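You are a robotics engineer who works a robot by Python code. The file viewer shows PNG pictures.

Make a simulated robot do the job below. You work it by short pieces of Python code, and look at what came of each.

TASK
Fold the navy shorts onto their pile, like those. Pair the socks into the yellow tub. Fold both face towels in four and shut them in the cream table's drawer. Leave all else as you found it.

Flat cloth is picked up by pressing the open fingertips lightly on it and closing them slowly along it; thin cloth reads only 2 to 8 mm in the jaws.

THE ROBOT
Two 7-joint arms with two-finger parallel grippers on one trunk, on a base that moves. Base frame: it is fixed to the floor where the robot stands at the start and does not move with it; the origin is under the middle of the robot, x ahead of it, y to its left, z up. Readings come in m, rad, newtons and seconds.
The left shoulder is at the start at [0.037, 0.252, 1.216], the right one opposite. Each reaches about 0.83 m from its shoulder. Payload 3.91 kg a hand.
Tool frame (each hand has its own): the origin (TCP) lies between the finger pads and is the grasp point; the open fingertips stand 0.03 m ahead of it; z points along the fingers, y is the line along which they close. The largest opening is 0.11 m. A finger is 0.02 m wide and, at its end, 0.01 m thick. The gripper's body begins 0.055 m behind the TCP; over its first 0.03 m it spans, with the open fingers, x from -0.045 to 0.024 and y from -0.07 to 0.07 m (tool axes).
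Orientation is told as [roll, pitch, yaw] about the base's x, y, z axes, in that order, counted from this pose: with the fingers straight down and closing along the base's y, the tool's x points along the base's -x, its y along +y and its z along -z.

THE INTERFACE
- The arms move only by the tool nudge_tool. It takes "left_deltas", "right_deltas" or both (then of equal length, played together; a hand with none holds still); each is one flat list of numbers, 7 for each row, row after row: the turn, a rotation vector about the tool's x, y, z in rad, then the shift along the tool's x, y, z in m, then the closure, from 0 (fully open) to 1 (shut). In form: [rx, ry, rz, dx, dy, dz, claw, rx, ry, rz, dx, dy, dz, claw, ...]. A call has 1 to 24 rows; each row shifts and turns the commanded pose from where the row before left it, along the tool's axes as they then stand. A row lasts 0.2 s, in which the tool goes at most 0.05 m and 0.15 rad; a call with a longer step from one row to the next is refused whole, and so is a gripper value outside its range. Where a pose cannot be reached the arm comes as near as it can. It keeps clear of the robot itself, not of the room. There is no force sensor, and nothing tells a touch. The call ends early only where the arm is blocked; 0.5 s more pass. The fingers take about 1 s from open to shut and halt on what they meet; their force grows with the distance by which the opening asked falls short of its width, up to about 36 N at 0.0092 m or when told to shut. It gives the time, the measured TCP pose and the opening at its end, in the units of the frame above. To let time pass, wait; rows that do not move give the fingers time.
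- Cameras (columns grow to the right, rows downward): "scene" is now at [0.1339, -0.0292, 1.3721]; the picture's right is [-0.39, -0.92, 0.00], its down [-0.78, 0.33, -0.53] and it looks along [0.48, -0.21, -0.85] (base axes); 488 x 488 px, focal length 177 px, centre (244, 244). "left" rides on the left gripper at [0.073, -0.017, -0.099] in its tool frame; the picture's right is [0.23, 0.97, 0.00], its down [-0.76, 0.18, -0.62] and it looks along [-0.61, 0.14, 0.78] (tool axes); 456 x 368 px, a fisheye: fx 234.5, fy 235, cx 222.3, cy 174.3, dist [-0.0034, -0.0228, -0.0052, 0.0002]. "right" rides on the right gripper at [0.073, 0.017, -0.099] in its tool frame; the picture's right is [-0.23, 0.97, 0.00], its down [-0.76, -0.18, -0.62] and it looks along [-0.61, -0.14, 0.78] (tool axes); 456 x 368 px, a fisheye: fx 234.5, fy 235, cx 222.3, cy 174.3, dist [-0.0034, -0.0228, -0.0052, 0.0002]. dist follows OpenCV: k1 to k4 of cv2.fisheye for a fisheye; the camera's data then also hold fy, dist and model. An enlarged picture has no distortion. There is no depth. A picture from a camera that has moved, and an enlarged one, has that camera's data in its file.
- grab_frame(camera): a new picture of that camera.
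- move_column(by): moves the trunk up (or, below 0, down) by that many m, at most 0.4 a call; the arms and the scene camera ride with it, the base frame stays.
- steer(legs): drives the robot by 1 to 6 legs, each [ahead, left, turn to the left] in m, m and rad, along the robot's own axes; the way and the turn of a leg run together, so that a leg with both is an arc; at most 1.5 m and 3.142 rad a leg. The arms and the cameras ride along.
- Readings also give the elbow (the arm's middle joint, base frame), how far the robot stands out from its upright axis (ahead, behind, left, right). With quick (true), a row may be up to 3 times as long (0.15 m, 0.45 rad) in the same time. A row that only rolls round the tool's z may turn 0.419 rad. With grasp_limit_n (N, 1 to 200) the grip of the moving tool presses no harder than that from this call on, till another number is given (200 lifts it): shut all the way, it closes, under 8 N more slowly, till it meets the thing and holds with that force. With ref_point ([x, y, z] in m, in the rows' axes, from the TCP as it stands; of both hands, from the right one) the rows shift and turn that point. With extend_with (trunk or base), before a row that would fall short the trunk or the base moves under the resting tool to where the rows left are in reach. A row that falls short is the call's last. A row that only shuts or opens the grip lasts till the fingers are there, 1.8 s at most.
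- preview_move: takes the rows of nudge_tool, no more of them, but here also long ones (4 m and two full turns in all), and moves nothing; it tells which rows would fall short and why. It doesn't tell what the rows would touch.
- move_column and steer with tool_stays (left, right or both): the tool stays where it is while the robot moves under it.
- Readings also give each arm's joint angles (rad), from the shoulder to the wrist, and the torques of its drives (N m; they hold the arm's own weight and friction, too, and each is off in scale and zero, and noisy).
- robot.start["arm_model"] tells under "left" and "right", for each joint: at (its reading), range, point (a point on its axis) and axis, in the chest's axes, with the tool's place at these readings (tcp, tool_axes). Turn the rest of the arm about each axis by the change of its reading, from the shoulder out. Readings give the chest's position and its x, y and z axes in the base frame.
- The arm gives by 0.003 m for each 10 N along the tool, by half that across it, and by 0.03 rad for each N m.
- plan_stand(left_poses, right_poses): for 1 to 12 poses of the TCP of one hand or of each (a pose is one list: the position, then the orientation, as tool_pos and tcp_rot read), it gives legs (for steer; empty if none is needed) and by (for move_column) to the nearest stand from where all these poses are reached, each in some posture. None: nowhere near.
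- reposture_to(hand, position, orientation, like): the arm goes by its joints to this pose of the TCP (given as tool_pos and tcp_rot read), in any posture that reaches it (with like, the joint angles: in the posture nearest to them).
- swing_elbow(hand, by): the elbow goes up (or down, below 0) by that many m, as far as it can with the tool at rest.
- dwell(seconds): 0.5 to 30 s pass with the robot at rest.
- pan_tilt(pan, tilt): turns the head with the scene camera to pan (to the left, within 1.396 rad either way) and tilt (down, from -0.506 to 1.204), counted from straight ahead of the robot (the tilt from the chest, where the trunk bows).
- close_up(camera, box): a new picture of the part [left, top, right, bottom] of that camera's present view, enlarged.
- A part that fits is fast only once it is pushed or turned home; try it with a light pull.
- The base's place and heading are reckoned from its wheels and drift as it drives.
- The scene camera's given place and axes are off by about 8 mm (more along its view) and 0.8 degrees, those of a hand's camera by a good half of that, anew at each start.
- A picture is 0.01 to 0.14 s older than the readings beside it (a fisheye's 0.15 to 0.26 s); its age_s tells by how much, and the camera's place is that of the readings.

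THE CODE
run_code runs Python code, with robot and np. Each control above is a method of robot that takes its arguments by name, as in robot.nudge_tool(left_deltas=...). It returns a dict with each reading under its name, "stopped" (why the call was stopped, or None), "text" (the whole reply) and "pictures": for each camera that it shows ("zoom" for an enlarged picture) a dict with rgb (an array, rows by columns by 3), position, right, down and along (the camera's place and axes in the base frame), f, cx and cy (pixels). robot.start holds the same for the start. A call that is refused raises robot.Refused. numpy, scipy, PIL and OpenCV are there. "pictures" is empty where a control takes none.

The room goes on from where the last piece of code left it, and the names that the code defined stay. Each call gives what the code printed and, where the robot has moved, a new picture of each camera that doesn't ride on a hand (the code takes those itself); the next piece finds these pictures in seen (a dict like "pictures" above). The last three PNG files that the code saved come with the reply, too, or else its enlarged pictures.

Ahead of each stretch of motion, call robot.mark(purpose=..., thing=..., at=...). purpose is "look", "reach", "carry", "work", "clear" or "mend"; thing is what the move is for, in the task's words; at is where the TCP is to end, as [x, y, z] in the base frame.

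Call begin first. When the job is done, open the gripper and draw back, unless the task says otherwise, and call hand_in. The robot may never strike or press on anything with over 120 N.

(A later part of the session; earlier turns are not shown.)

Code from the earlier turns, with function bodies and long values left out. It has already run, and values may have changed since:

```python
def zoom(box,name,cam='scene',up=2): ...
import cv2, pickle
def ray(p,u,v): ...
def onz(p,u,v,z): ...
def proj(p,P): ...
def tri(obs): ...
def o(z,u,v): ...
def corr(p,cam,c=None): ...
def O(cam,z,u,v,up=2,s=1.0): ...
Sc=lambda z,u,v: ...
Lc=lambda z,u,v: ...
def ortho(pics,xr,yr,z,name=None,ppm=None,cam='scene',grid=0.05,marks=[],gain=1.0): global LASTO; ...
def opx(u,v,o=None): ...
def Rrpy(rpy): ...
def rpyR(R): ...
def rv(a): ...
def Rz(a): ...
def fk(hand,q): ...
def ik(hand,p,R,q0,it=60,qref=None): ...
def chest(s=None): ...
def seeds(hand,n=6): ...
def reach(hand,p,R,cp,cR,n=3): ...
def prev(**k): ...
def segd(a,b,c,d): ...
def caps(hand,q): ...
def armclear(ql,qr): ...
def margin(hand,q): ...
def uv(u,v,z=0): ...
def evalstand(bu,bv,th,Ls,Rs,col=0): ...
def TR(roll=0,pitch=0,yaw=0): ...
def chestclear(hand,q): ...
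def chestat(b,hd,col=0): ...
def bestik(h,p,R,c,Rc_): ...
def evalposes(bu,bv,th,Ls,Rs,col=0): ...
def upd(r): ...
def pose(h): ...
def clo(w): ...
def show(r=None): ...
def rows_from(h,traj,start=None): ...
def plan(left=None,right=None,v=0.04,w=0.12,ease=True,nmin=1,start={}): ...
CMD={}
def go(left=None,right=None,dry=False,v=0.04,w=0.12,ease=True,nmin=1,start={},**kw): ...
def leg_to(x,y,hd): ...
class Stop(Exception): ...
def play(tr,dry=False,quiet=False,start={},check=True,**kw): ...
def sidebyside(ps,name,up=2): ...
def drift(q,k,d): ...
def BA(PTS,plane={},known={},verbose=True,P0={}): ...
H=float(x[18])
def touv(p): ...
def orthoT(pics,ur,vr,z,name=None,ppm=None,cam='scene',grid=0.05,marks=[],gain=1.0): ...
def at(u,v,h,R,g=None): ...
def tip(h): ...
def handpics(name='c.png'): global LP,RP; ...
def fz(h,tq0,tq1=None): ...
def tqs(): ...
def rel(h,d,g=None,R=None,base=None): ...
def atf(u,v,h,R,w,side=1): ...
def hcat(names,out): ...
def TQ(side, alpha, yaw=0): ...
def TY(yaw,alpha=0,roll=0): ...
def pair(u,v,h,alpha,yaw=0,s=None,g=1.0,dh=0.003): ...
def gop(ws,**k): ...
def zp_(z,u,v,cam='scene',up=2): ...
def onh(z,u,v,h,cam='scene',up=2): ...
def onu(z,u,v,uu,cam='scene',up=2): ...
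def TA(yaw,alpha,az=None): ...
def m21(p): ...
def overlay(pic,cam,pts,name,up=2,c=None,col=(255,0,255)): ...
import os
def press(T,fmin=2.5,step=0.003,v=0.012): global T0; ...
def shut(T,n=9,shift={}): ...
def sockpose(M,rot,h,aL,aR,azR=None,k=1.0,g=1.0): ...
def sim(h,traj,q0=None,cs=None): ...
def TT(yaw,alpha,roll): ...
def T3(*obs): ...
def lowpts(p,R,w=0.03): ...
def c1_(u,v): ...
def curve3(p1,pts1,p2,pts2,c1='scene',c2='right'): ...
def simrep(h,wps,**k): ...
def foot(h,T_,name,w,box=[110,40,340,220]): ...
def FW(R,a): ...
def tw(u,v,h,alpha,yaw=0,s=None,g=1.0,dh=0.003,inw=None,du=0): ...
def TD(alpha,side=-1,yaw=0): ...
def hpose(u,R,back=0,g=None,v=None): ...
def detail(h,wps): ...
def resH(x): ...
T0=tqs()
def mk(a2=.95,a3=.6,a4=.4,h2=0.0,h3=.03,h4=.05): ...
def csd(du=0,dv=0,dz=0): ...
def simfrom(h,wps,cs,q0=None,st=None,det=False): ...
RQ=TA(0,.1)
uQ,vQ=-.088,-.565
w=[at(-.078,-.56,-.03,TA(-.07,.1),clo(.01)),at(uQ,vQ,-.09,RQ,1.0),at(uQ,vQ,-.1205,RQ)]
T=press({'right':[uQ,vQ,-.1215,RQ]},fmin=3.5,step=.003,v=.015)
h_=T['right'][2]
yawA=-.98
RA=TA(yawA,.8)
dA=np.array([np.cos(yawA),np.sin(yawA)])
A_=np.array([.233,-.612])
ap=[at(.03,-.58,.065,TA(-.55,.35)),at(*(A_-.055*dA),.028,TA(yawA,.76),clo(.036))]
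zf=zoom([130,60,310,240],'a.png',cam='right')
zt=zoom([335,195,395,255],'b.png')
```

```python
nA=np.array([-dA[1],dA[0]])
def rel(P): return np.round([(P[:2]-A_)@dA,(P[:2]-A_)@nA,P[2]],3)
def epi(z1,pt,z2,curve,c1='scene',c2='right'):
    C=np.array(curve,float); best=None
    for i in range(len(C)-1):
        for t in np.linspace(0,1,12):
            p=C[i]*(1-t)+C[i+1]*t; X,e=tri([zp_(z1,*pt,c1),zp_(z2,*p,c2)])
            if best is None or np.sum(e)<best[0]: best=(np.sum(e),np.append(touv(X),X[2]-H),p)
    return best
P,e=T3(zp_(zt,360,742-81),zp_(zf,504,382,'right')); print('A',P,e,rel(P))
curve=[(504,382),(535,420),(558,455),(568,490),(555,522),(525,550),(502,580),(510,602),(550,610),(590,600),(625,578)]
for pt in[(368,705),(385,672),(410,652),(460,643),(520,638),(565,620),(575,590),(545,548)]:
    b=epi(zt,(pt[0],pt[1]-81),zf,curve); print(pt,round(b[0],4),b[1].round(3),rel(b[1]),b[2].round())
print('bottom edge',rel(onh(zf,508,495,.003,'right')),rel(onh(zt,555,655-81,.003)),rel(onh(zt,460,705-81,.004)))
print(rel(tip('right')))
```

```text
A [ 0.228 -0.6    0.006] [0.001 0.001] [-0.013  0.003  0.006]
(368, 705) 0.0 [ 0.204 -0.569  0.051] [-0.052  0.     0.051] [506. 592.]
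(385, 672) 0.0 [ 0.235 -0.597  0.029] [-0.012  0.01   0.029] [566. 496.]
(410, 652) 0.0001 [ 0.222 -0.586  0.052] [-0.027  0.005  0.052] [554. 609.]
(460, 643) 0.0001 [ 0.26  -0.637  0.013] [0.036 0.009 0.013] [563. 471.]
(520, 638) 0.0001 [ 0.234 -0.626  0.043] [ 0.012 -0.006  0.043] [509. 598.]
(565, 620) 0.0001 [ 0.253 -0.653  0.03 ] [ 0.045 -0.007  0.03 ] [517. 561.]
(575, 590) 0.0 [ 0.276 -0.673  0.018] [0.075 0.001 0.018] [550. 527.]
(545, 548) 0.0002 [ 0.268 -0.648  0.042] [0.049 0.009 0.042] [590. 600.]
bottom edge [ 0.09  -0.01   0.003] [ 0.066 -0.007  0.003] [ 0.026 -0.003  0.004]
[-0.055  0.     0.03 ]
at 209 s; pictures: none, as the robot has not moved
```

```python
RA=TA(yawA,.85); gA=A_+.006*dA+.004*nA
g1=[at(*(gA-.022*dA),.013,RA),at(*gA,.009,RA)]
q,s=simfrom('right',g1,chest())
for al,inw,hh,uu in[(.9,-.2,.385,.13),(1.0,-.2,.385,.15),(.8,-.3,.385,.12)]:
    RH=FW(TA(np.pi/2,inw),al)
    lf=[at(.21,-.58,.10,TA(-.75,.75,-.6)),at(.17,-.47,.23,FW(TA(.1,0),.75)),at(.145,-.34,.34,FW(TA(.95,-.1),.85)),at(uu,-.25,hh,RH)]
    simfrom('right',lf,chest(),q,s,det=al==.9)
```

```text
err 0.0 margin 0.76 wall [0.217 0.25  0.278 0.207] chest 0.23 [ 1.2   0.54 -1.05  0.79  0.17 -1.05  1.52]
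[ 0.23 -0.61  0.03] 0.0 [ 1.17  0.65 -1.03  1.    0.23 -1.11  1.47] [-0.16 -0.53  0.26] 0.25
[ 0.22 -0.6   0.07] 0.0 [ 1.14  0.79 -0.99  1.26  0.34 -1.15  1.4 ] [-0.19 -0.56  0.28] 0.27
[ 0.21 -0.58  0.1 ] 0.0 [ 1.14  0.89 -0.96  1.43  0.45 -1.15  1.32] [-0.21 -0.59  0.29] 0.29
[ 0.2  -0.57  0.12] 0.0 [ 1.15  0.95 -0.96  1.54  0.51 -1.15  1.23] [-0.22 -0.6   0.3 ] 0.3
[ 0.2  -0.55  0.15] 0.0 [ 1.16  1.   -0.96  1.64  0.56 -1.15  1.14] [-0.23 -0.61  0.31] 0.3
[ 0.19 -0.54  0.17] 0.0 [ 1.18  1.04 -0.97  1.71  0.62 -1.14  1.05] [-0.23 -0.62  0.32] 0.3
[ 0.18 -0.52  0.18] 0.0 [ 1.2   1.08 -0.97  1.77  0.68 -1.13  0.95] [-0.24 -0.63  0.33] 0.29
[ 0.18 -0.5   0.2 ] 0.0 [ 1.23  1.1  -0.97  1.82  0.75 -1.12  0.84] [-0.24 -0.63  0.34] 0.29
[ 0.17 -0.48  0.22] 0.0 [ 1.27  1.11 -0.97  1.86  0.82 -1.12  0.72] [-0.24 -0.63  0.35] 0.28
[ 0.17 -0.47  0.23] 0.0 [ 1.31  1.12 -0.97  1.9   0.88 -1.14  0.62] [-0.24 -0.63  0.35] 0.28
[ 0.16 -0.45  0.25] 0.0 [ 1.36  1.09 -0.99  1.94  0.87 -1.22  0.55] [-0.23 -0.63  0.36] 0.26
[ 0.16 -0.43  0.27] 0.0 [ 1.41  1.06 -1.    1.98  0.86 -1.29  0.48] [-0.22 -0.62  0.36] 0.25
[ 0.16 -0.41  0.29] 0.0 [ 1.46  1.03 -1.02  2.01  0.85 -1.37  0.4 ] [-0.2  -0.62  0.37] 0.23
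[ 0.15 -0.39  0.3 ] 0.0 [ 1.52  0.99 -1.04  2.04  0.85 -1.44  0.33] [-0.19 -0.61  0.37] 0.22
[ 0.15 -0.37  0.32] 0.0 [ 1.57  0.94 -1.07  2.05  0.84 -1.51  0.26] [-0.18 -0.6   0.38] 0.2
[ 0.15 -0.36  0.33] 0.0 [ 1.62  0.89 -1.09  2.07  0.84 -1.56  0.18] [-0.16 -0.59  0.39] 0.19
[ 0.14 -0.34  0.34] 0.0 [ 1.67  0.85 -1.12  2.08  0.84 -1.61  0.11] [-0.15 -0.58  0.4 ] 0.18
[ 0.14 -0.32  0.35] 0.0 [ 1.72  0.79 -1.16  2.08  0.82 -1.68  0.05] [-0.14 -0.56  0.4 ] 0.17
[ 0.14 -0.3   0.36] 0.0 [ 1.76  0.74 -1.19  2.08  0.81 -1.73 -0.02] [-0.12 -0.55  0.41] 0.16
[ 0.14 -0.29  0.37] 0.0 [ 1.81  0.68 -1.23  2.08  0.8  -1.78 -0.08] [-0.11 -0.53  0.42] 0.16
[ 0.13 -0.27  0.38] 0.0 [ 1.85  0.63 -1.27  2.08  0.79 -1.81 -0.15] [-0.1  -0.52  0.43] 0.15
[ 0.13 -0.26  0.38] 0.0 [ 1.88  0.59 -1.3   2.07  0.78 -1.84 -0.2 ] [-0.09 -0.51  0.44] 0.15
[ 0.13 -0.25  0.38] 0.0 [ 1.9   0.57 -1.32  2.07  0.77 -1.85 -0.23] [-0.09 -0.5   0.45] 0.15
  err 0.0 margin 0.16 wall [0.105 0.193 0.26  0.206] chest 0.15 [ 1.9   0.57 -1.32  2.07  0.77 -1.85 -0.23]
  err 0.0 margin 0.22 wall [0.105 0.193 0.26  0.206] chest 0.15 [ 1.88  0.57 -1.35  2.06  0.64 -1.79 -0.22]
  err 0.0 margin 0.03 wall [0.104 0.193 0.261 0.206] chest 0.15 [ 1.93  0.5  -1.33  2.    0.87 -1.97 -0.23]
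at 209 s; pictures: none, as the robot has not moved
```

```python
go(right=g1,v=.022)
zf0=zoom([130,60,310,240],'b.png',cam='right')
p,R=CMD['right']
go(right=[(p,R,1.0)],nmin=4,ease=False,start={'right':CMD['right']})
show()
zf=zoom([130,60,310,240],'a.png',cam='right')
```

```text
right err mm [ 0.3  0.1 -0.2] rot 0.009 w 0.036
right err mm [ 0.1  0.2 -0.2] rot 0.002 w 0.0043
t 212.5 stop None base [0.1407, 0.2946, -0.11] chest [0.1596, 0.2924, 1.2215]
  left [0.6058, 0.4854, 0.9324] [0.346, -0.199, -1.572] w 0.0462 q [1.663, 1.07, -1.695, 2.173, 1.014, -1.098, -0.19] tq [12.67, 0.5, 5.86, 0.38, -0.28, 0.02, 0.09]
  right [0.7336, -0.2701, 0.8134] [-0.002, -0.848, -1.07] w 0.0043 q [1.196, 0.539, -1.033, 0.792, 0.162, -1.052, 1.506] tq [18.03, 7.56, 5.56, 3.48, -0.66, 0.13, -0.02]
at 213 s; pictures: scene, b.png, a.png
```

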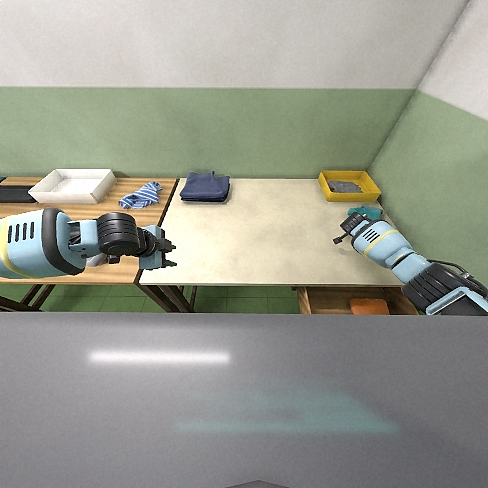

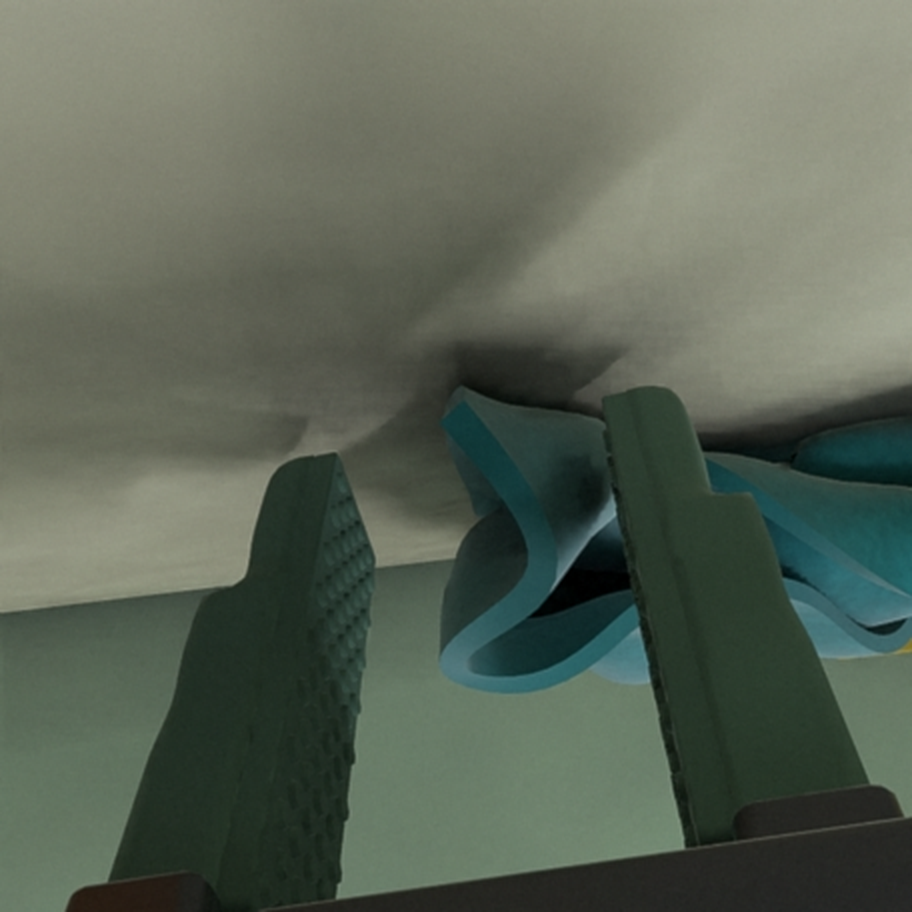

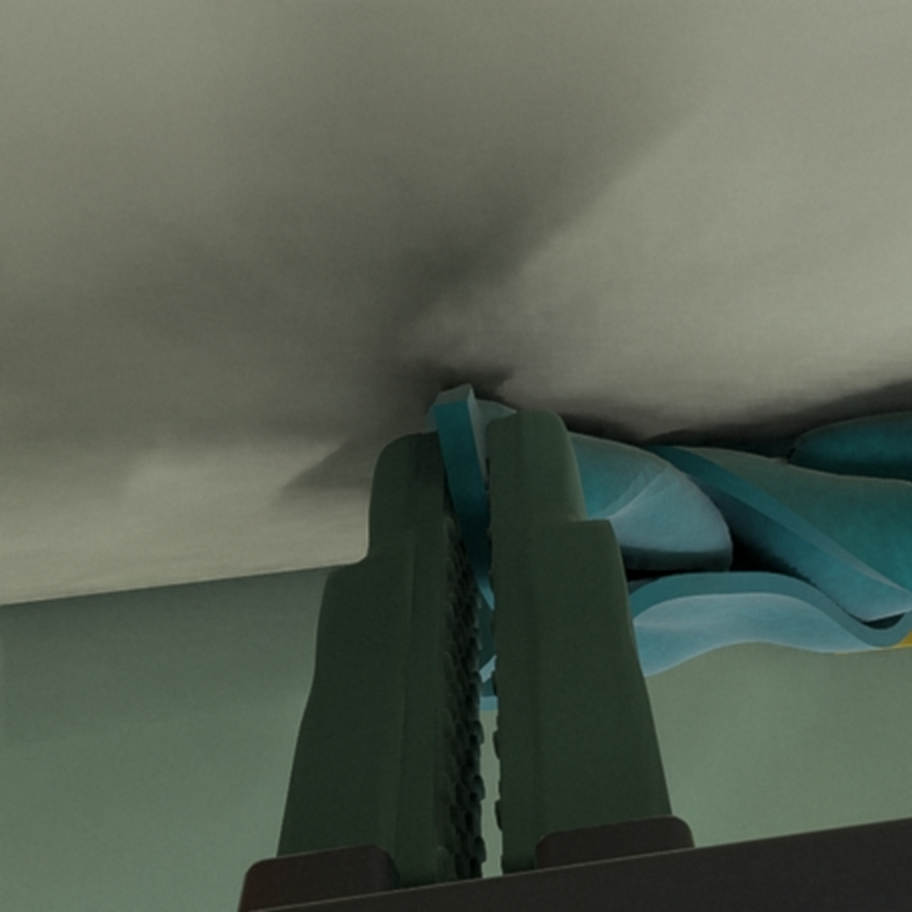

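```python
RH=FW(TA(np.pi/2,-.2),.92)
lf=[at(.215,-.59,.10,TA(-.78,.77,-.65)),at(.175,-.48,.24,FW(TA(.1,0),.75)),at(.15,-.35,.35,FW(TA(.95,-.1),.86)),at(.135,-.25,.39,RH)]
robot.mark(purpose='work',thing='teal face towel (lift it open)',at=[float(x) for x in lf[-1][0]])
go(right=lf,v=.045,w=.14,start={'right':CMD['right']})
show()
zs=zoom([240,130,380,290],'a.png'); handpics()
```

```text
right err mm [-0.4 -1.3  0.3] rot 0.003 w 0.0034
t 216.9 stop None base [0.1407, 0.2946, -0.11] chest [0.1597, 0.2926, 1.2213]
  left [0.6059, 0.4855, 0.9324] [0.346, -0.199, -1.572] w 0.0462 q [1.663, 1.07, -1.695, 2.173, 1.014, -1.1, -0.19] tq [12.75, 0.79, 6.27, 0.3, -0.22, 0.06, 0.08]
  right [0.6505, 0.0895, 1.1929] [-0.93, 0.119, 1.317] w 0.0034 q [1.897, 0.571, -1.311, 2.061, 0.756, -1.841, -0.237] tq [16.88, 0.53, 10.09, -0.19, -1.08, 0.24, -0.13]
at 219 s; pictures: scene, a.png, c.png
```

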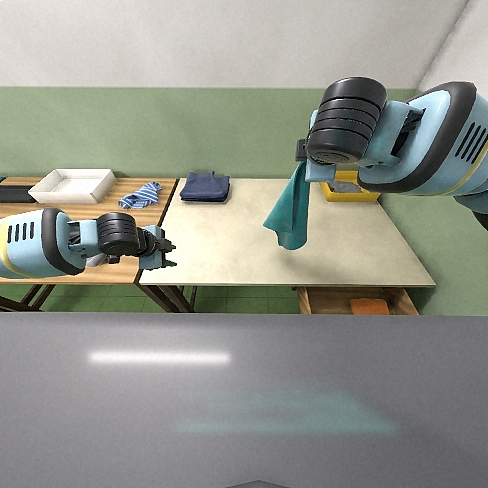

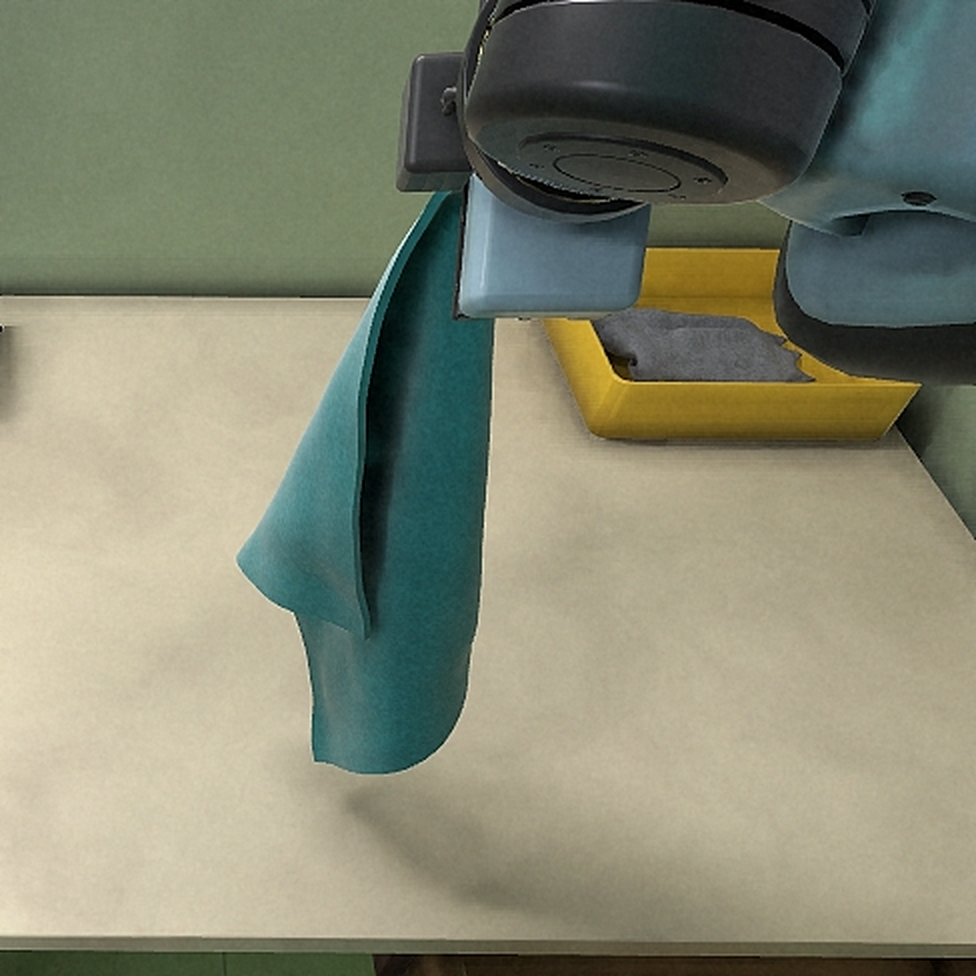

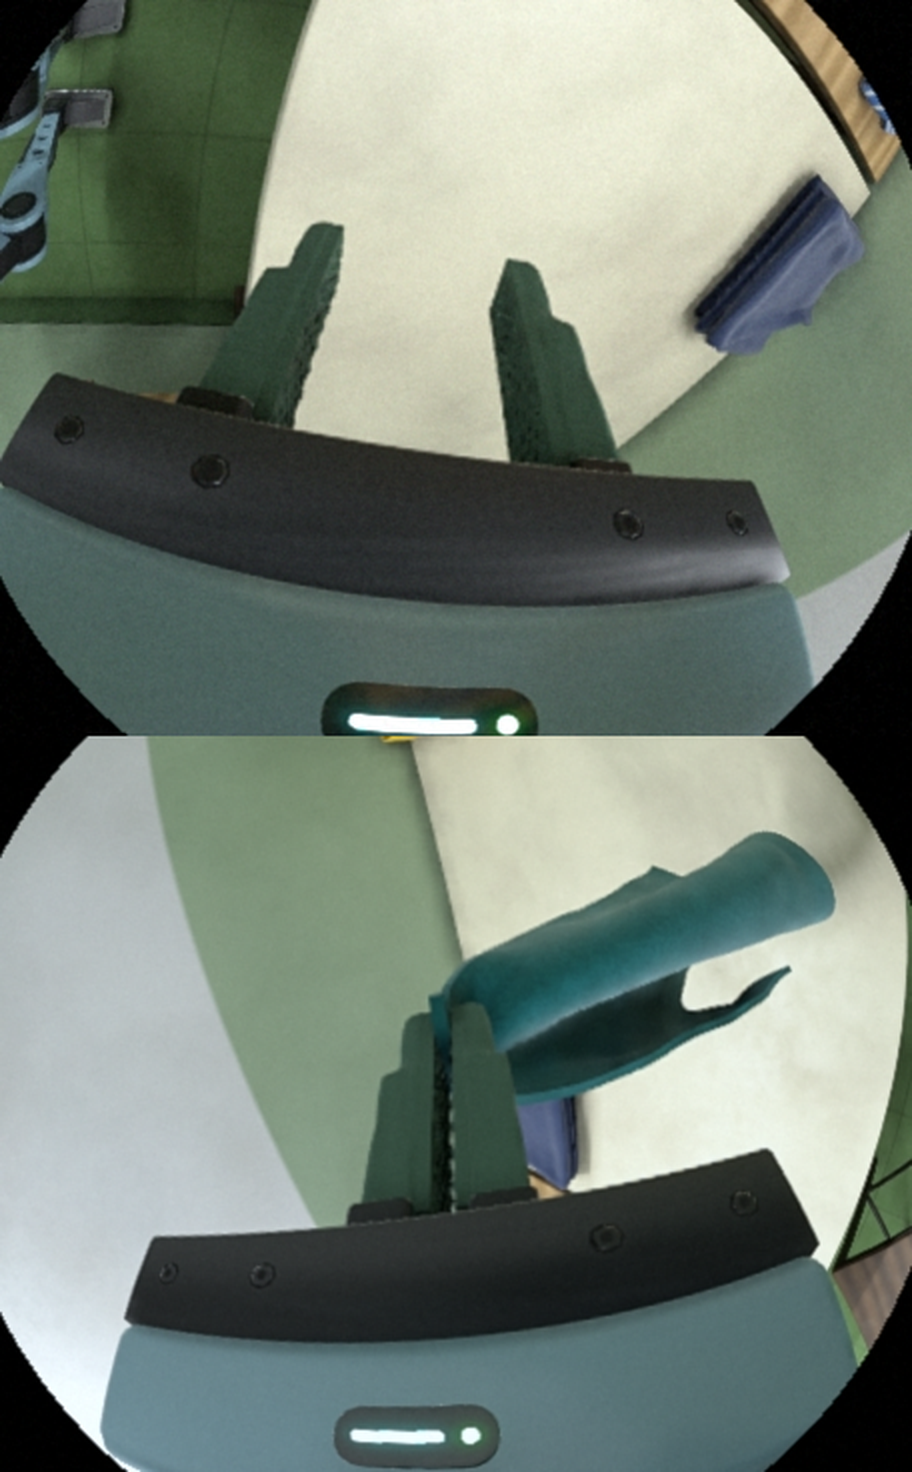

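```python
zr=zoom([270,30,430,190],'b.png',cam='right'); zs2=zoom([255,190,315,250],'a.png')
print('B',T3(zp_(zs,366,636),zp_(RP,790,232,'right')))
print('bulge',T3(zp_(zs,238,558),zp_(RP,686,270,'right')))
print('D?',onh(RP,653,131,.13,'right'))
print(tip('right'))
```

```text
B (array([ 0.078, -0.228,  0.2  ]), array([0.0055, 0.0055]))
bulge (array([ 0.169, -0.177,  0.166]), array([0.0058, 0.0058]))
D? [ 0.2132 -0.2726  0.13  ]
[ 0.13476217 -0.25131305  0.39026332]
at 223 s; pictures: b.png, a.png
```

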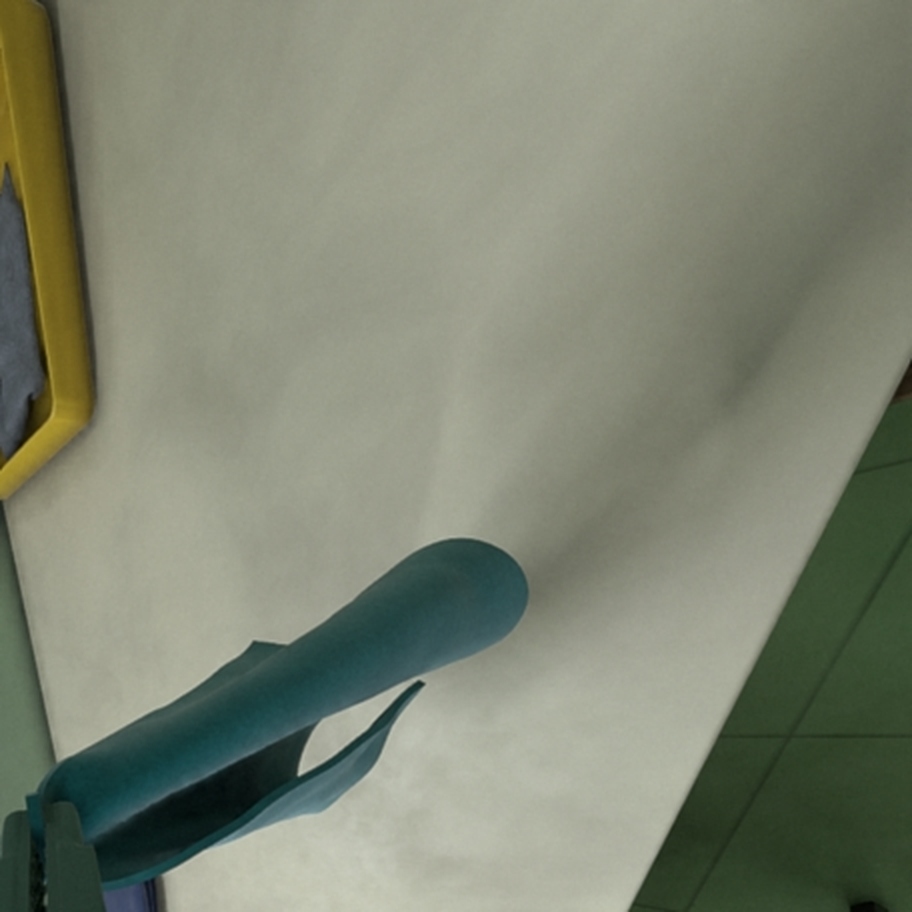

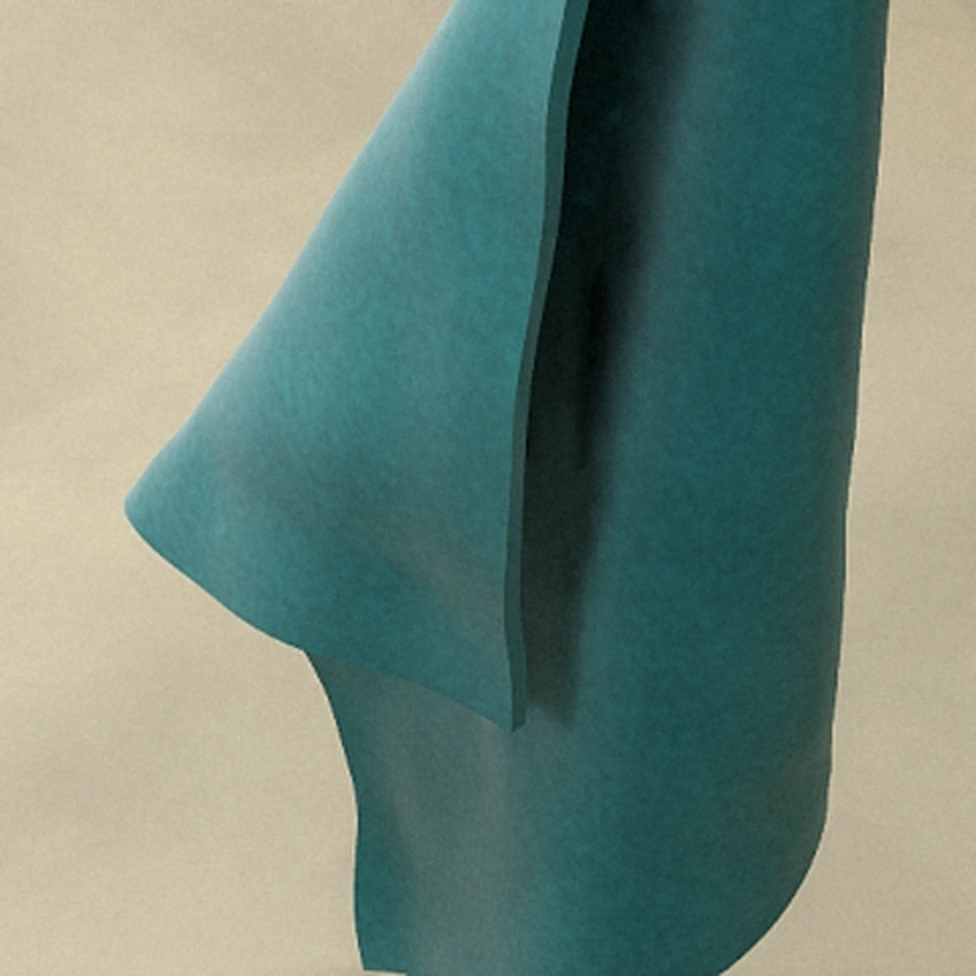

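```python
zr=zoom([290,30,430,170],'b.png',cam='right'); zs2=zoom([255,190,315,250],'a.png'); zr2=zoom([290,30,430,170],'c.png',cam='right')
print(np.abs(cv2.GaussianBlur(zr['rgb'].astype(float)-zr2['rgb'],(0,0),2)).max())
```

```text
147.35328583596637
at 227 s; pictures: b.png, a.png, c.png
```

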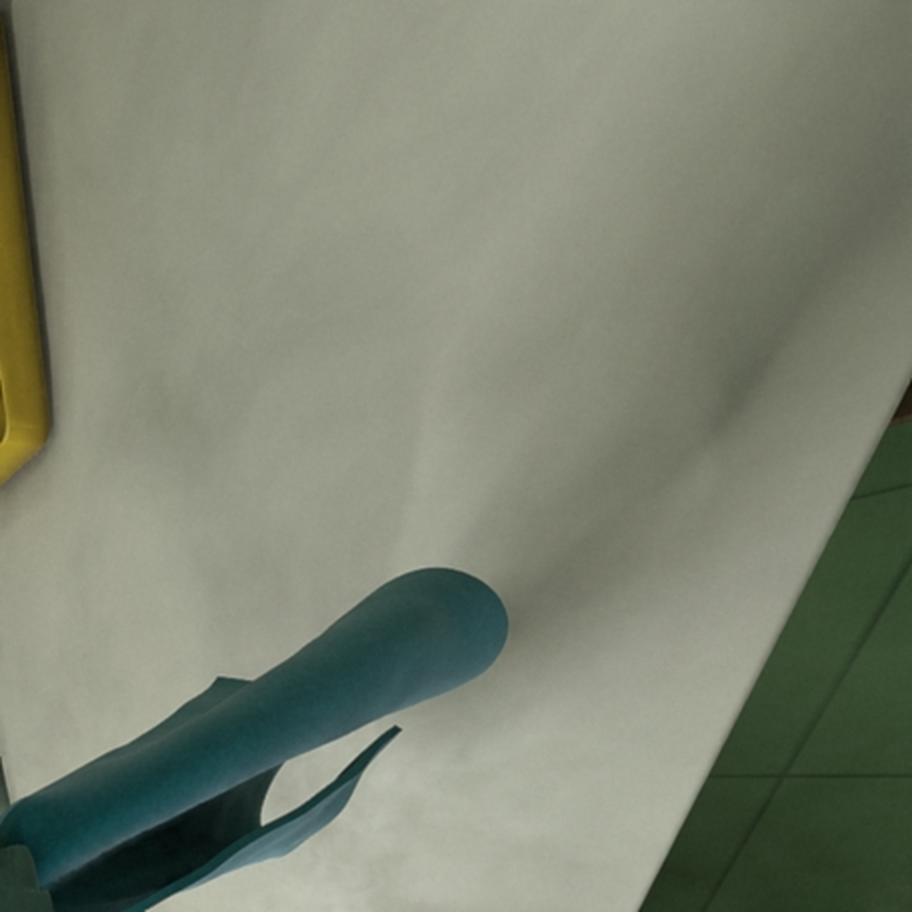

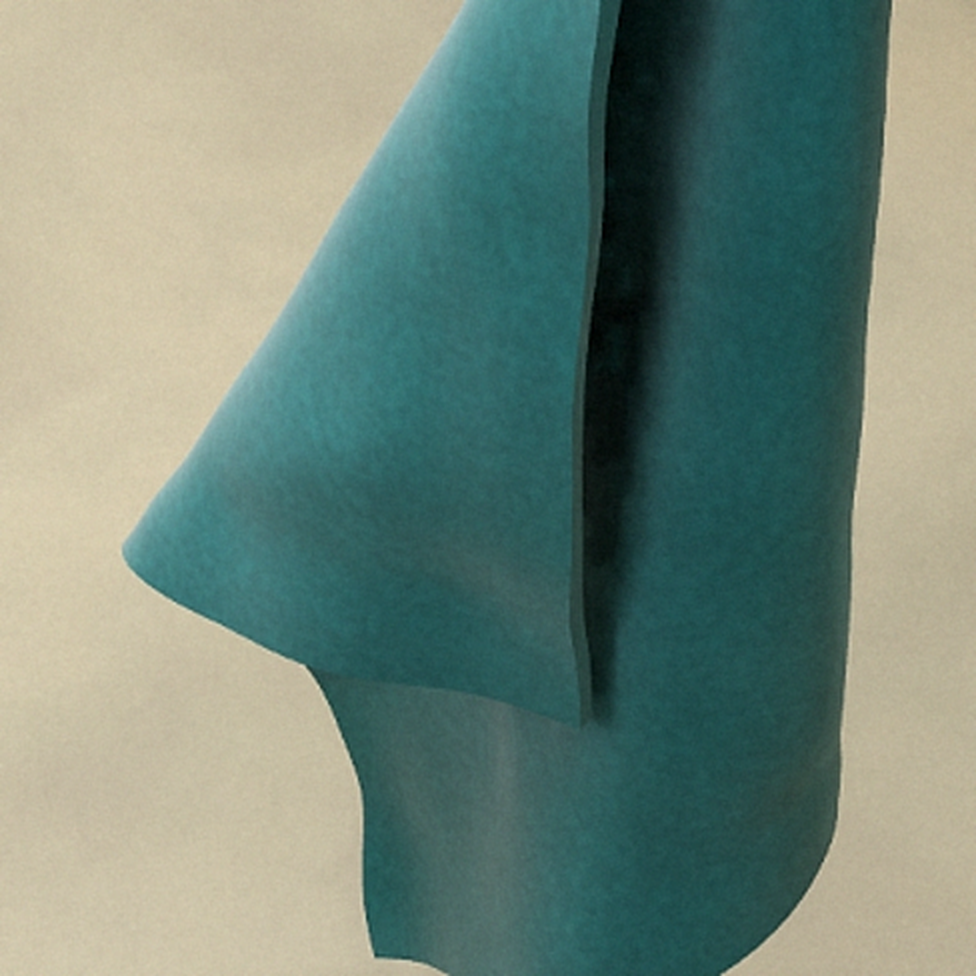

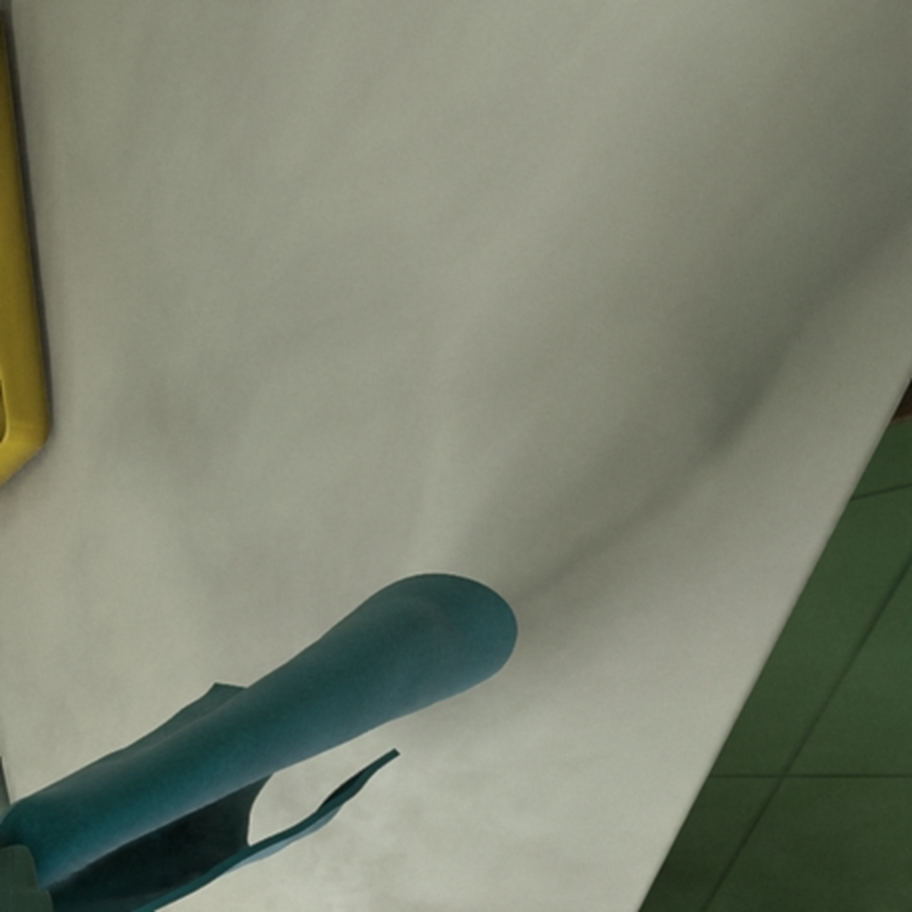

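```python
for h in(.12,.14,.16,.18,.20):
    a=onh(zs2,555,727,h); b=onh(zr,398,735,h,'right'); print(h,a,b,np.linalg.norm(a-tip('right')).round(3))
for h in(.12,.14,.16): print('edge',h,onh(zs2,450,690,h),onh(zs2,305,660,h),onh(zs2,125,530,h), '| R',onh(zr,345,805,h,'right'),onh(zr,280,858,h,'right'))
for h in (.03,.05,.07): print('C',onh(zs2,372,960,h))
print('left',tip('left'))
```

```text
0.12 [ 0.1393 -0.256   0.12  ] [ 0.1078 -0.2289  0.12  ] 0.27
0.14 [ 0.1222 -0.249   0.14  ] [ 0.1022 -0.233   0.14  ] 0.251
0.16 [ 0.105  -0.2421  0.16  ] [ 0.0966 -0.2371  0.16  ] 0.232
0.18 [ 0.0879 -0.2352  0.18  ] [ 0.091  -0.2412  0.18  ] 0.216
0.2 [ 0.0708 -0.2282  0.2   ] [ 0.0854 -0.2453  0.2   ] 0.202
edge 0.12 [ 0.1504 -0.234   0.12  ] [ 0.1597 -0.2022  0.12  ] [ 0.2011 -0.1642  0.12  ] | R [ 0.1287 -0.1863  0.12  ] [ 0.166  -0.1424  0.12  ]
edge 0.14 [ 0.1328 -0.228   0.14  ] [ 0.1417 -0.1975  0.14  ] [ 0.1815 -0.161   0.14  ] | R [ 0.1219 -0.1928  0.14  ] [ 0.1571 -0.1516  0.14  ]
edge 0.16 [ 0.1152 -0.2219  0.16  ] [ 0.1238 -0.1927  0.16  ] [ 0.1618 -0.1578  0.16  ] | R [ 0.1151 -0.1994  0.16  ] [ 0.1481 -0.1607  0.16  ]
C [ 0.1404 -0.2291  0.03  ]
C [ 0.1259 -0.2242  0.05  ]
C [ 0.1114 -0.2192  0.07  ]
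left [0.04121674 0.14025658 0.11990637]
at 227 s; pictures: none, as the robot has not moved
```

```python
Brel=np.array([-.035,.012]); res=[]
def rot2(a): return np.array([[np.cos(a),-np.sin(a)],[np.sin(a),np.cos(a)]])
import io,contextlib
for psi in(-.8,-1.0,-1.2,-1.4):
  for tp in[(.16,-.25),(.2,-.25),(.18,-.32),(.22,-.3)]:
    Rr=Rz(psi)@RH; B=np.array(tp)+rot2(psi)@Brel; az=1.1+psi-.2; d=np.array([np.cos(az),np.sin(az)])
    print(psi,tp,'az',round(az,2))
    simfrom('right',[at(*tp,.39,Rr)],chest())
    simfrom('left',[at(.04,-.02,.16,TA(-.9,.9,-.5)),at(*(B-.06*d),.175,TA(az,1.4)),at(*(B+.02*d),.175,TA(az,1.45))],chest())
```

```text
-0.8 (0.16, -0.25) az 0.1
  err 0.0 margin 0.03 wall [0.245 0.415 0.558 0.499] chest 0.15 [ 2.27  0.15 -1.85  1.43  1.23 -1.98  0.39]
  err 0.0 margin 0.17 wall [0.8   0.622 0.513 0.505] chest 0.11 [ 1.19 -0.2  -1.48  1.22 -0.58 -1.51  1.6 ]
-0.8 (0.2, -0.25) az 0.1
  err 0.0 margin 0.03 wall [0.246 0.415 0.558 0.499] chest 0.15 [ 2.17  0.1  -1.75  1.22  1.05 -1.98  0.23]
  err 0.0 margin 0.17 wall [0.788 0.619 0.512 0.504] chest 0.11 [ 1.23 -0.24 -1.45  1.05 -0.56 -1.39  1.63]
-0.8 (0.18, -0.32) az 0.1
  err 0.0 margin 0.03 wall [0.241 0.409 0.553 0.493] chest 0.15 [ 2.2   0.33 -1.78  1.48  1.06 -1.98  0.27]
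  err 0.0222 margin 0.03 wall [0.746 0.567 0.458 0.447] chest 0.1 [ 1.28 -0.37 -1.55  0.93 -0.48 -1.41  1.69]
-0.8 (0.22, -0.3) az 0.1
  err 0.0 margin 0.03 wall [0.243 0.411 0.554 0.495] chest 0.15 [ 2.09  0.21 -1.64  1.23  0.89 -1.98  0.11]
  err 0.0177 margin 0.03 wall [0.746 0.57  0.464 0.456] chest 0.11 [ 1.34 -0.37 -1.57  0.81 -0.42 -1.31  1.74]
-1.0 (0.16, -0.25) az -0.1
  err 0.0 margin 0.03 wall [0.245 0.414 0.558 0.499] chest 0.15 [ 2.32  0.03 -1.99  1.23  1.41 -1.98  0.47]
  err 0.0 margin 0.17 wall [0.843 0.667 0.56  0.528] chest 0.11 [ 1.18 -0.07 -1.46  1.36 -0.58 -1.32  1.55]
-1.0 (0.2, -0.25) az -0.1
  err 0.0 margin 0.03 wall [0.245 0.414 0.558 0.499] chest 0.14 [ 2.21 -0.03 -1.91  0.98  1.23 -1.98  0.29]
  err 0.0 margin 0.17 wall [0.832 0.662 0.561 0.528] chest 0.11 [ 1.22 -0.1  -1.43  1.21 -0.56 -1.2   1.58]
-1.0 (0.18, -0.32) az -0.1
  err 0.0 margin 0.03 wall [0.241 0.41  0.554 0.494] chest 0.15 [ 2.27  0.2  -1.93  1.29  1.24 -1.98  0.37]
  err 0.0 margin 0.08 wall [0.76  0.592 0.49  0.457] chest 0.11 [ 1.23 -0.33 -1.47  0.96 -0.58 -1.2   1.63]
-1.0 (0.22, -0.3) az -0.1
  err 0.0 margin 0.03 wall [0.243 0.411 0.555 0.495] chest 0.15 [ 2.15  0.08 -1.81  0.99  1.07 -1.98  0.2 ]
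  err 0.0 margin 0.09 wall [0.766 0.605 0.51  0.478] chest 0.11 [ 1.27 -0.31 -1.44  0.87 -0.57 -1.09  1.66]
-1.2 (0.16, -0.25) az -0.3
  err 0.0 margin 0.03 wall [0.244 0.414 0.558 0.498] chest 0.14 [ 2.34 -0.11 -2.17  0.99  1.61 -1.98  0.49]
  err 0.0 margin 0.17 wall [0.88  0.705 0.601 0.546] chest 0.11 [ 1.17  0.04 -1.43  1.45 -0.56 -1.08  1.5 ]
-1.2 (0.2, -0.25) az -0.3
  err 0.0 margin 0.03 wall [0.245 0.414 0.558 0.498] chest 0.13 [ 2.21 -0.21 -2.13  0.63  1.44 -1.98  0.27]
  err 0.0 margin 0.17 wall [0.868 0.7   0.601 0.546] chest 0.11 [ 1.21  0.01 -1.39  1.3  -0.56 -0.96  1.53]
-1.2 (0.18, -0.32) az -0.3
  err 0.0 margin 0.03 wall [0.241 0.41  0.554 0.495] chest 0.15 [ 2.3   0.07 -2.09  1.06  1.43 -1.98  0.43]
  err 0.0 margin 0.17 wall [0.8   0.631 0.531 0.476] chest 0.11 [ 1.22 -0.2  -1.44  1.1  -0.58 -1.    1.57]
-1.2 (0.22, -0.3) az -0.3
  err 0.0 margin 0.03 wall [0.243 0.411 0.555 0.496] chest 0.14 [ 2.15 -0.09 -1.98  0.64  1.23 -1.97  0.2 ]
  err 0.0 margin 0.16 wall [0.805 0.645 0.551 0.496] chest 0.11 [ 1.26 -0.18 -1.39  1.01 -0.58 -0.88  1.6 ]
-1.4 (0.16, -0.25) az -0.5
  err 0.0 margin 0.03 wall [0.245 0.414 0.558 0.499] chest 0.12 [ 2.33 -0.29 -2.51  0.68  1.94 -1.98  0.43]
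  err 0.0 margin 0.17 wall [0.908 0.738 0.637 0.563] chest 0.12 [ 1.15  0.13 -1.36  1.48 -0.53 -0.8   1.43]
-1.4 (0.2, -0.25) az -0.5
  err 0.0179 margin 0.03 wall [0.245 0.414 0.558 0.499] chest 0.11 [ 2.13 -0.37 -2.54  0.26  1.79 -1.98  0.19]
  err 0.0 margin 0.17 wall [0.893 0.732 0.637 0.563] chest 0.12 [ 1.18  0.08 -1.31  1.32 -0.53 -0.68  1.44]
-1.4 (0.18, -0.32) az -0.5
  err 0.0 margin 0.03 wall [0.242 0.411 0.555 0.495] chest 0.14 [ 2.29 -0.08 -2.33  0.77  1.68 -1.98  0.41]
  err 0.0 margin 0.17 wall [0.83  0.665 0.567 0.493] chest 0.12 [ 1.2  -0.11 -1.37  1.16 -0.57 -0.73  1.49]
-1.4 (0.22, -0.3) az -0.5
  err 0.0217 margin 0.03 wall [0.243 0.412 0.556 0.496] chest 0.12 [ 2.14 -0.24 -2.28  0.34  1.51 -1.98  0.18]
  err 0.0 margin 0.17 wall [0.831 0.677 0.587 0.513] chest 0.12 [ 1.23 -0.1  -1.3   1.05 -0.59 -0.61  1.51]
at 227 s; pictures: none, as the robot has not moved
```

```python
for psi,lean,tp,hh in[(-.9,1.05,(.17,-.27),.345),(-.9,1.15,(.17,-.27),.345),(-1.0,1.15,(.17,-.29),.345),(-1.0,1.1,(.16,-.31),.34),(-1.1,1.2,(.17,-.3),.345)]:
    Rr=Rz(psi)@FW(TA(np.pi/2,-.1),lean); B=np.array(tp)+rot2(psi)@Brel; az=1.1+psi-.25; d=np.array([np.cos(az),np.sin(az)])
    print(psi,lean,tp,'az',round(az,2))
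    simfrom('right',[at(*tp,hh,Rr)],chest())
    simfrom('left',[at(.04,-.02,.14,TA(-.9,.9,-.5)),at(*(B-.06*d),.135,TA(az,1.35)),at(*(B+.02*d),.13,TA(az,1.4))],chest())
```

```text
-0.9 1.05 (0.17, -0.27) az -0.05
  err 0.0 margin 0.03 wall [0.242 0.412 0.556 0.497] chest 0.15 [ 2.17  0.18 -1.9   1.5   1.05 -1.98  0.52]
  err 0.0 margin 0.2 wall [0.801 0.631 0.528 0.502] chest 0.11 [ 1.14 -0.2  -1.46  1.11 -0.61 -1.27  1.62]
-0.9 1.15 (0.17, -0.27) az -0.05
  err 0.0 margin 0.03 wall [0.242 0.412 0.556 0.497] chest 0.15 [ 2.2   0.14 -1.99  1.52  1.03 -1.98  0.58]
  err 0.0 margin 0.2 wall [0.801 0.631 0.528 0.502] chest 0.11 [ 1.14 -0.2  -1.46  1.11 -0.61 -1.27  1.62]
-1.0 1.15 (0.17, -0.29) az -0.15
  err 0.0 margin 0.03 wall [0.241 0.411 0.555 0.496] chest 0.15 [ 2.22  0.13 -2.05  1.46  1.11 -1.98  0.62]
  err 0.0 margin 0.19 wall [0.8   0.631 0.53  0.492] chest 0.11 [ 1.14 -0.2  -1.45  1.09 -0.61 -1.15  1.61]
-1.0 1.1 (0.16, -0.31) az -0.15
  err 0.0 margin 0.03 wall [0.241 0.41  0.555 0.495] chest 0.15 [ 2.22  0.22 -2.02  1.55  1.11 -1.98  0.63]
  err 0.0 margin 0.14 wall [0.781 0.611 0.51  0.472] chest 0.11 [ 1.14 -0.26 -1.47  1.04 -0.62 -1.16  1.63]
-1.1 1.2 (0.17, -0.3) az -0.25
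  err 0.0 margin 0.03 wall [0.242 0.412 0.556 0.496] chest 0.15 [ 2.25  0.07 -2.15  1.38  1.2  -1.98  0.67]
  err 0.0 margin 0.19 wall [0.808 0.64  0.54  0.491] chest 0.12 [ 1.15 -0.17 -1.44  1.11 -0.61 -1.04  1.59]
at 227 s; pictures: none, as the robot has not moved
```

```python
for psi,lean,inw,tp,hh in[(-.65,1.0,-.1,(.175,-.255),.345),(-.7,1.05,0,(.18,-.26),.345),(-.7,1.05,.15,(.18,-.26),.345),(-.75,1.05,.3,(.18,-.26),.345)]:
    Rr=Rz(psi)@FW(TA(np.pi/2,inw),lean); B=np.array(tp)+rot2(psi)@Brel; az=.1; d=np.array([np.cos(az),np.sin(az)])
    print(psi,lean,tp,'az',round(az,2))
    simfrom('right',[at(*tp,hh,Rr)],chest())
    simfrom('left',[at(.03,-.02,.14,TA(-.8,.9,-.45)),at(*(B-.06*d),.135,TA(az,1.35)),at(*(B+.02*d),.13,TA(az,1.4))],chest())
    print(go(right=[at(*tp,hh,Rr)],dry=True))
```

```text
-0.65 1.0 (0.175, -0.255) az 0.1
  err 0.0 margin 0.03 wall [0.244 0.414 0.558 0.498] chest 0.15 [ 2.02  0.3  -1.66  1.66  0.79 -1.98  0.29]
  err 0.0 margin 0.14 wall [0.781 0.612 0.505 0.497] chest 0.1 [ 1.16 -0.26 -1.49  1.03 -0.58 -1.41  1.67]
6 rows: every row is in reach
{'stopped': None, 'text': 'every row is in reach', 'every row is in reach': '', 'pictures': {}}
-0.7 1.05 (0.18, -0.26) az 0.1
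  err 0.0 margin 0.03 wall [0.243 0.412 0.556 0.497] chest 0.15 [ 1.95  0.34 -1.6   1.72  0.66 -1.98  0.27]
  err 0.0 margin 0.12 wall [0.774 0.607 0.501 0.493] chest 0.1 [ 1.16 -0.28 -1.48  0.98 -0.57 -1.39  1.69]
6 rows: every row is in reach
{'stopped': None, 'text': 'every row is in reach', 'every row is in reach': '', 'pictures': {}}
-0.7 1.05 (0.18, -0.26) az 0.1
  err 0.0 margin 0.07 wall [0.239 0.409 0.553 0.495] chest 0.15 [ 1.79  0.42 -1.41  1.84  0.47 -1.94  0.13]
  err 0.0 margin 0.12 wall [0.774 0.607 0.501 0.493] chest 0.1 [ 1.16 -0.28 -1.48  0.98 -0.57 -1.39  1.69]
6 rows: every row is in reach
{'stopped': None, 'text': 'every row is in reach', 'every row is in reach': '', 'pictures': {}}
-0.75 1.05 (0.18, -0.26) az 0.1
  err 0.0 margin 0.16 wall [0.237 0.406 0.55  0.493] chest 0.15 [ 1.77  0.49 -1.39  1.92  0.43 -1.85  0.14]
  err 0.0 margin 0.12 wall [0.774 0.607 0.501 0.494] chest 0.1 [ 1.17 -0.28 -1.48  0.98 -0.57 -1.38  1.69]
5 rows: every row is in reach
{'stopped': None, 'text': 'every row is in reach', 'every row is in reach': '', 'pictures': {}}
at 227 s; pictures: scene
```

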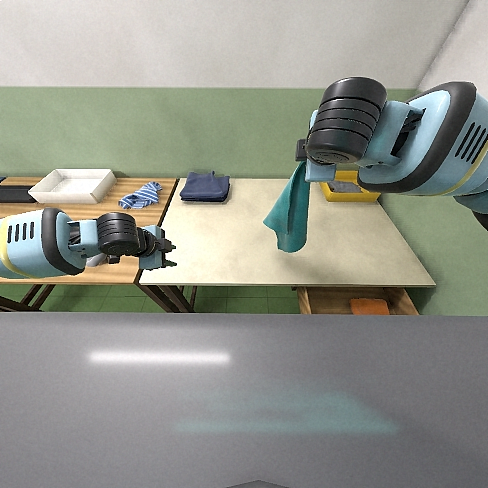

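```python
psi=-.7; Rr=Rz(psi)@FW(TA(np.pi/2,-.1),1.0); tp=np.array([.175,-.25]); B=tp+rot2(psi)@Brel; az=.1; d=np.array([np.cos(az),np.sin(az)])
WL=[at(.03,-.04,.135,TA(-.7,.92,-.4),clo(.04)),at(*(B-.085*d),.135,TA(az,1.35))]
WR=[at(.16,-.25,.38,Rz(psi*.6)@FW(TA(np.pi/2,-.14),.97)),at(*tp,.348,Rr)]
simfrom('left',WL,chest()); simfrom('right',WR,chest())
robot.mark(purpose='reach',thing='teal face towel (second corner)',at=[float(x) for x in at(*B,.13,TA(az,1.4))[0]])
go(left=WL,right=WR,v=.045,w=.14)
show()
zs=zoom([240,160,340,260],'a.png'); handpics(); zl=zoom([130,50,330,250],'b.png',cam='left')
```

```text
err 0.0 margin 0.17 wall [0.797 0.616 0.507 0.5  ] chest 0.1 [ 1.05 -0.21 -1.56  1.38 -0.6  -1.7   1.57]
  err 0.0 margin 0.03 wall [0.244 0.414 0.558 0.498] chest 0.15 [ 2.06  0.26 -1.71  1.61  0.86 -1.98  0.34]
left err mm [-0.2 -0.1 -0.2] rot 0.004 w 0.0403
right err mm [-0.1 -0.7  0.3] rot 0.004 w 0.0034
t 230.2 stop None base [0.1407, 0.2946, -0.11] chest [0.1596, 0.2923, 1.2216]
  left [0.5829, 0.1113, 0.9262] [-0.005, -1.353, 0.016] w 0.0403 q [1.045, -0.211, -1.553, 1.375, -0.611, -1.696, 1.574] tq [12.79, -6.55, 3.88, 3.0, -0.91, -0.09, 0.05]
  right [0.6978, 0.0983, 1.1493] [-1.0, 0.053, 0.698] w 0.0034 q [2.131, 0.246, -1.794, 1.613, 0.944, -1.915, 0.387] tq [19.12, 1.86, 9.35, -1.7, -1.05, -0.25, -0.02]
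at 233 s; pictures: scene, a.png, c.png, b.png
```

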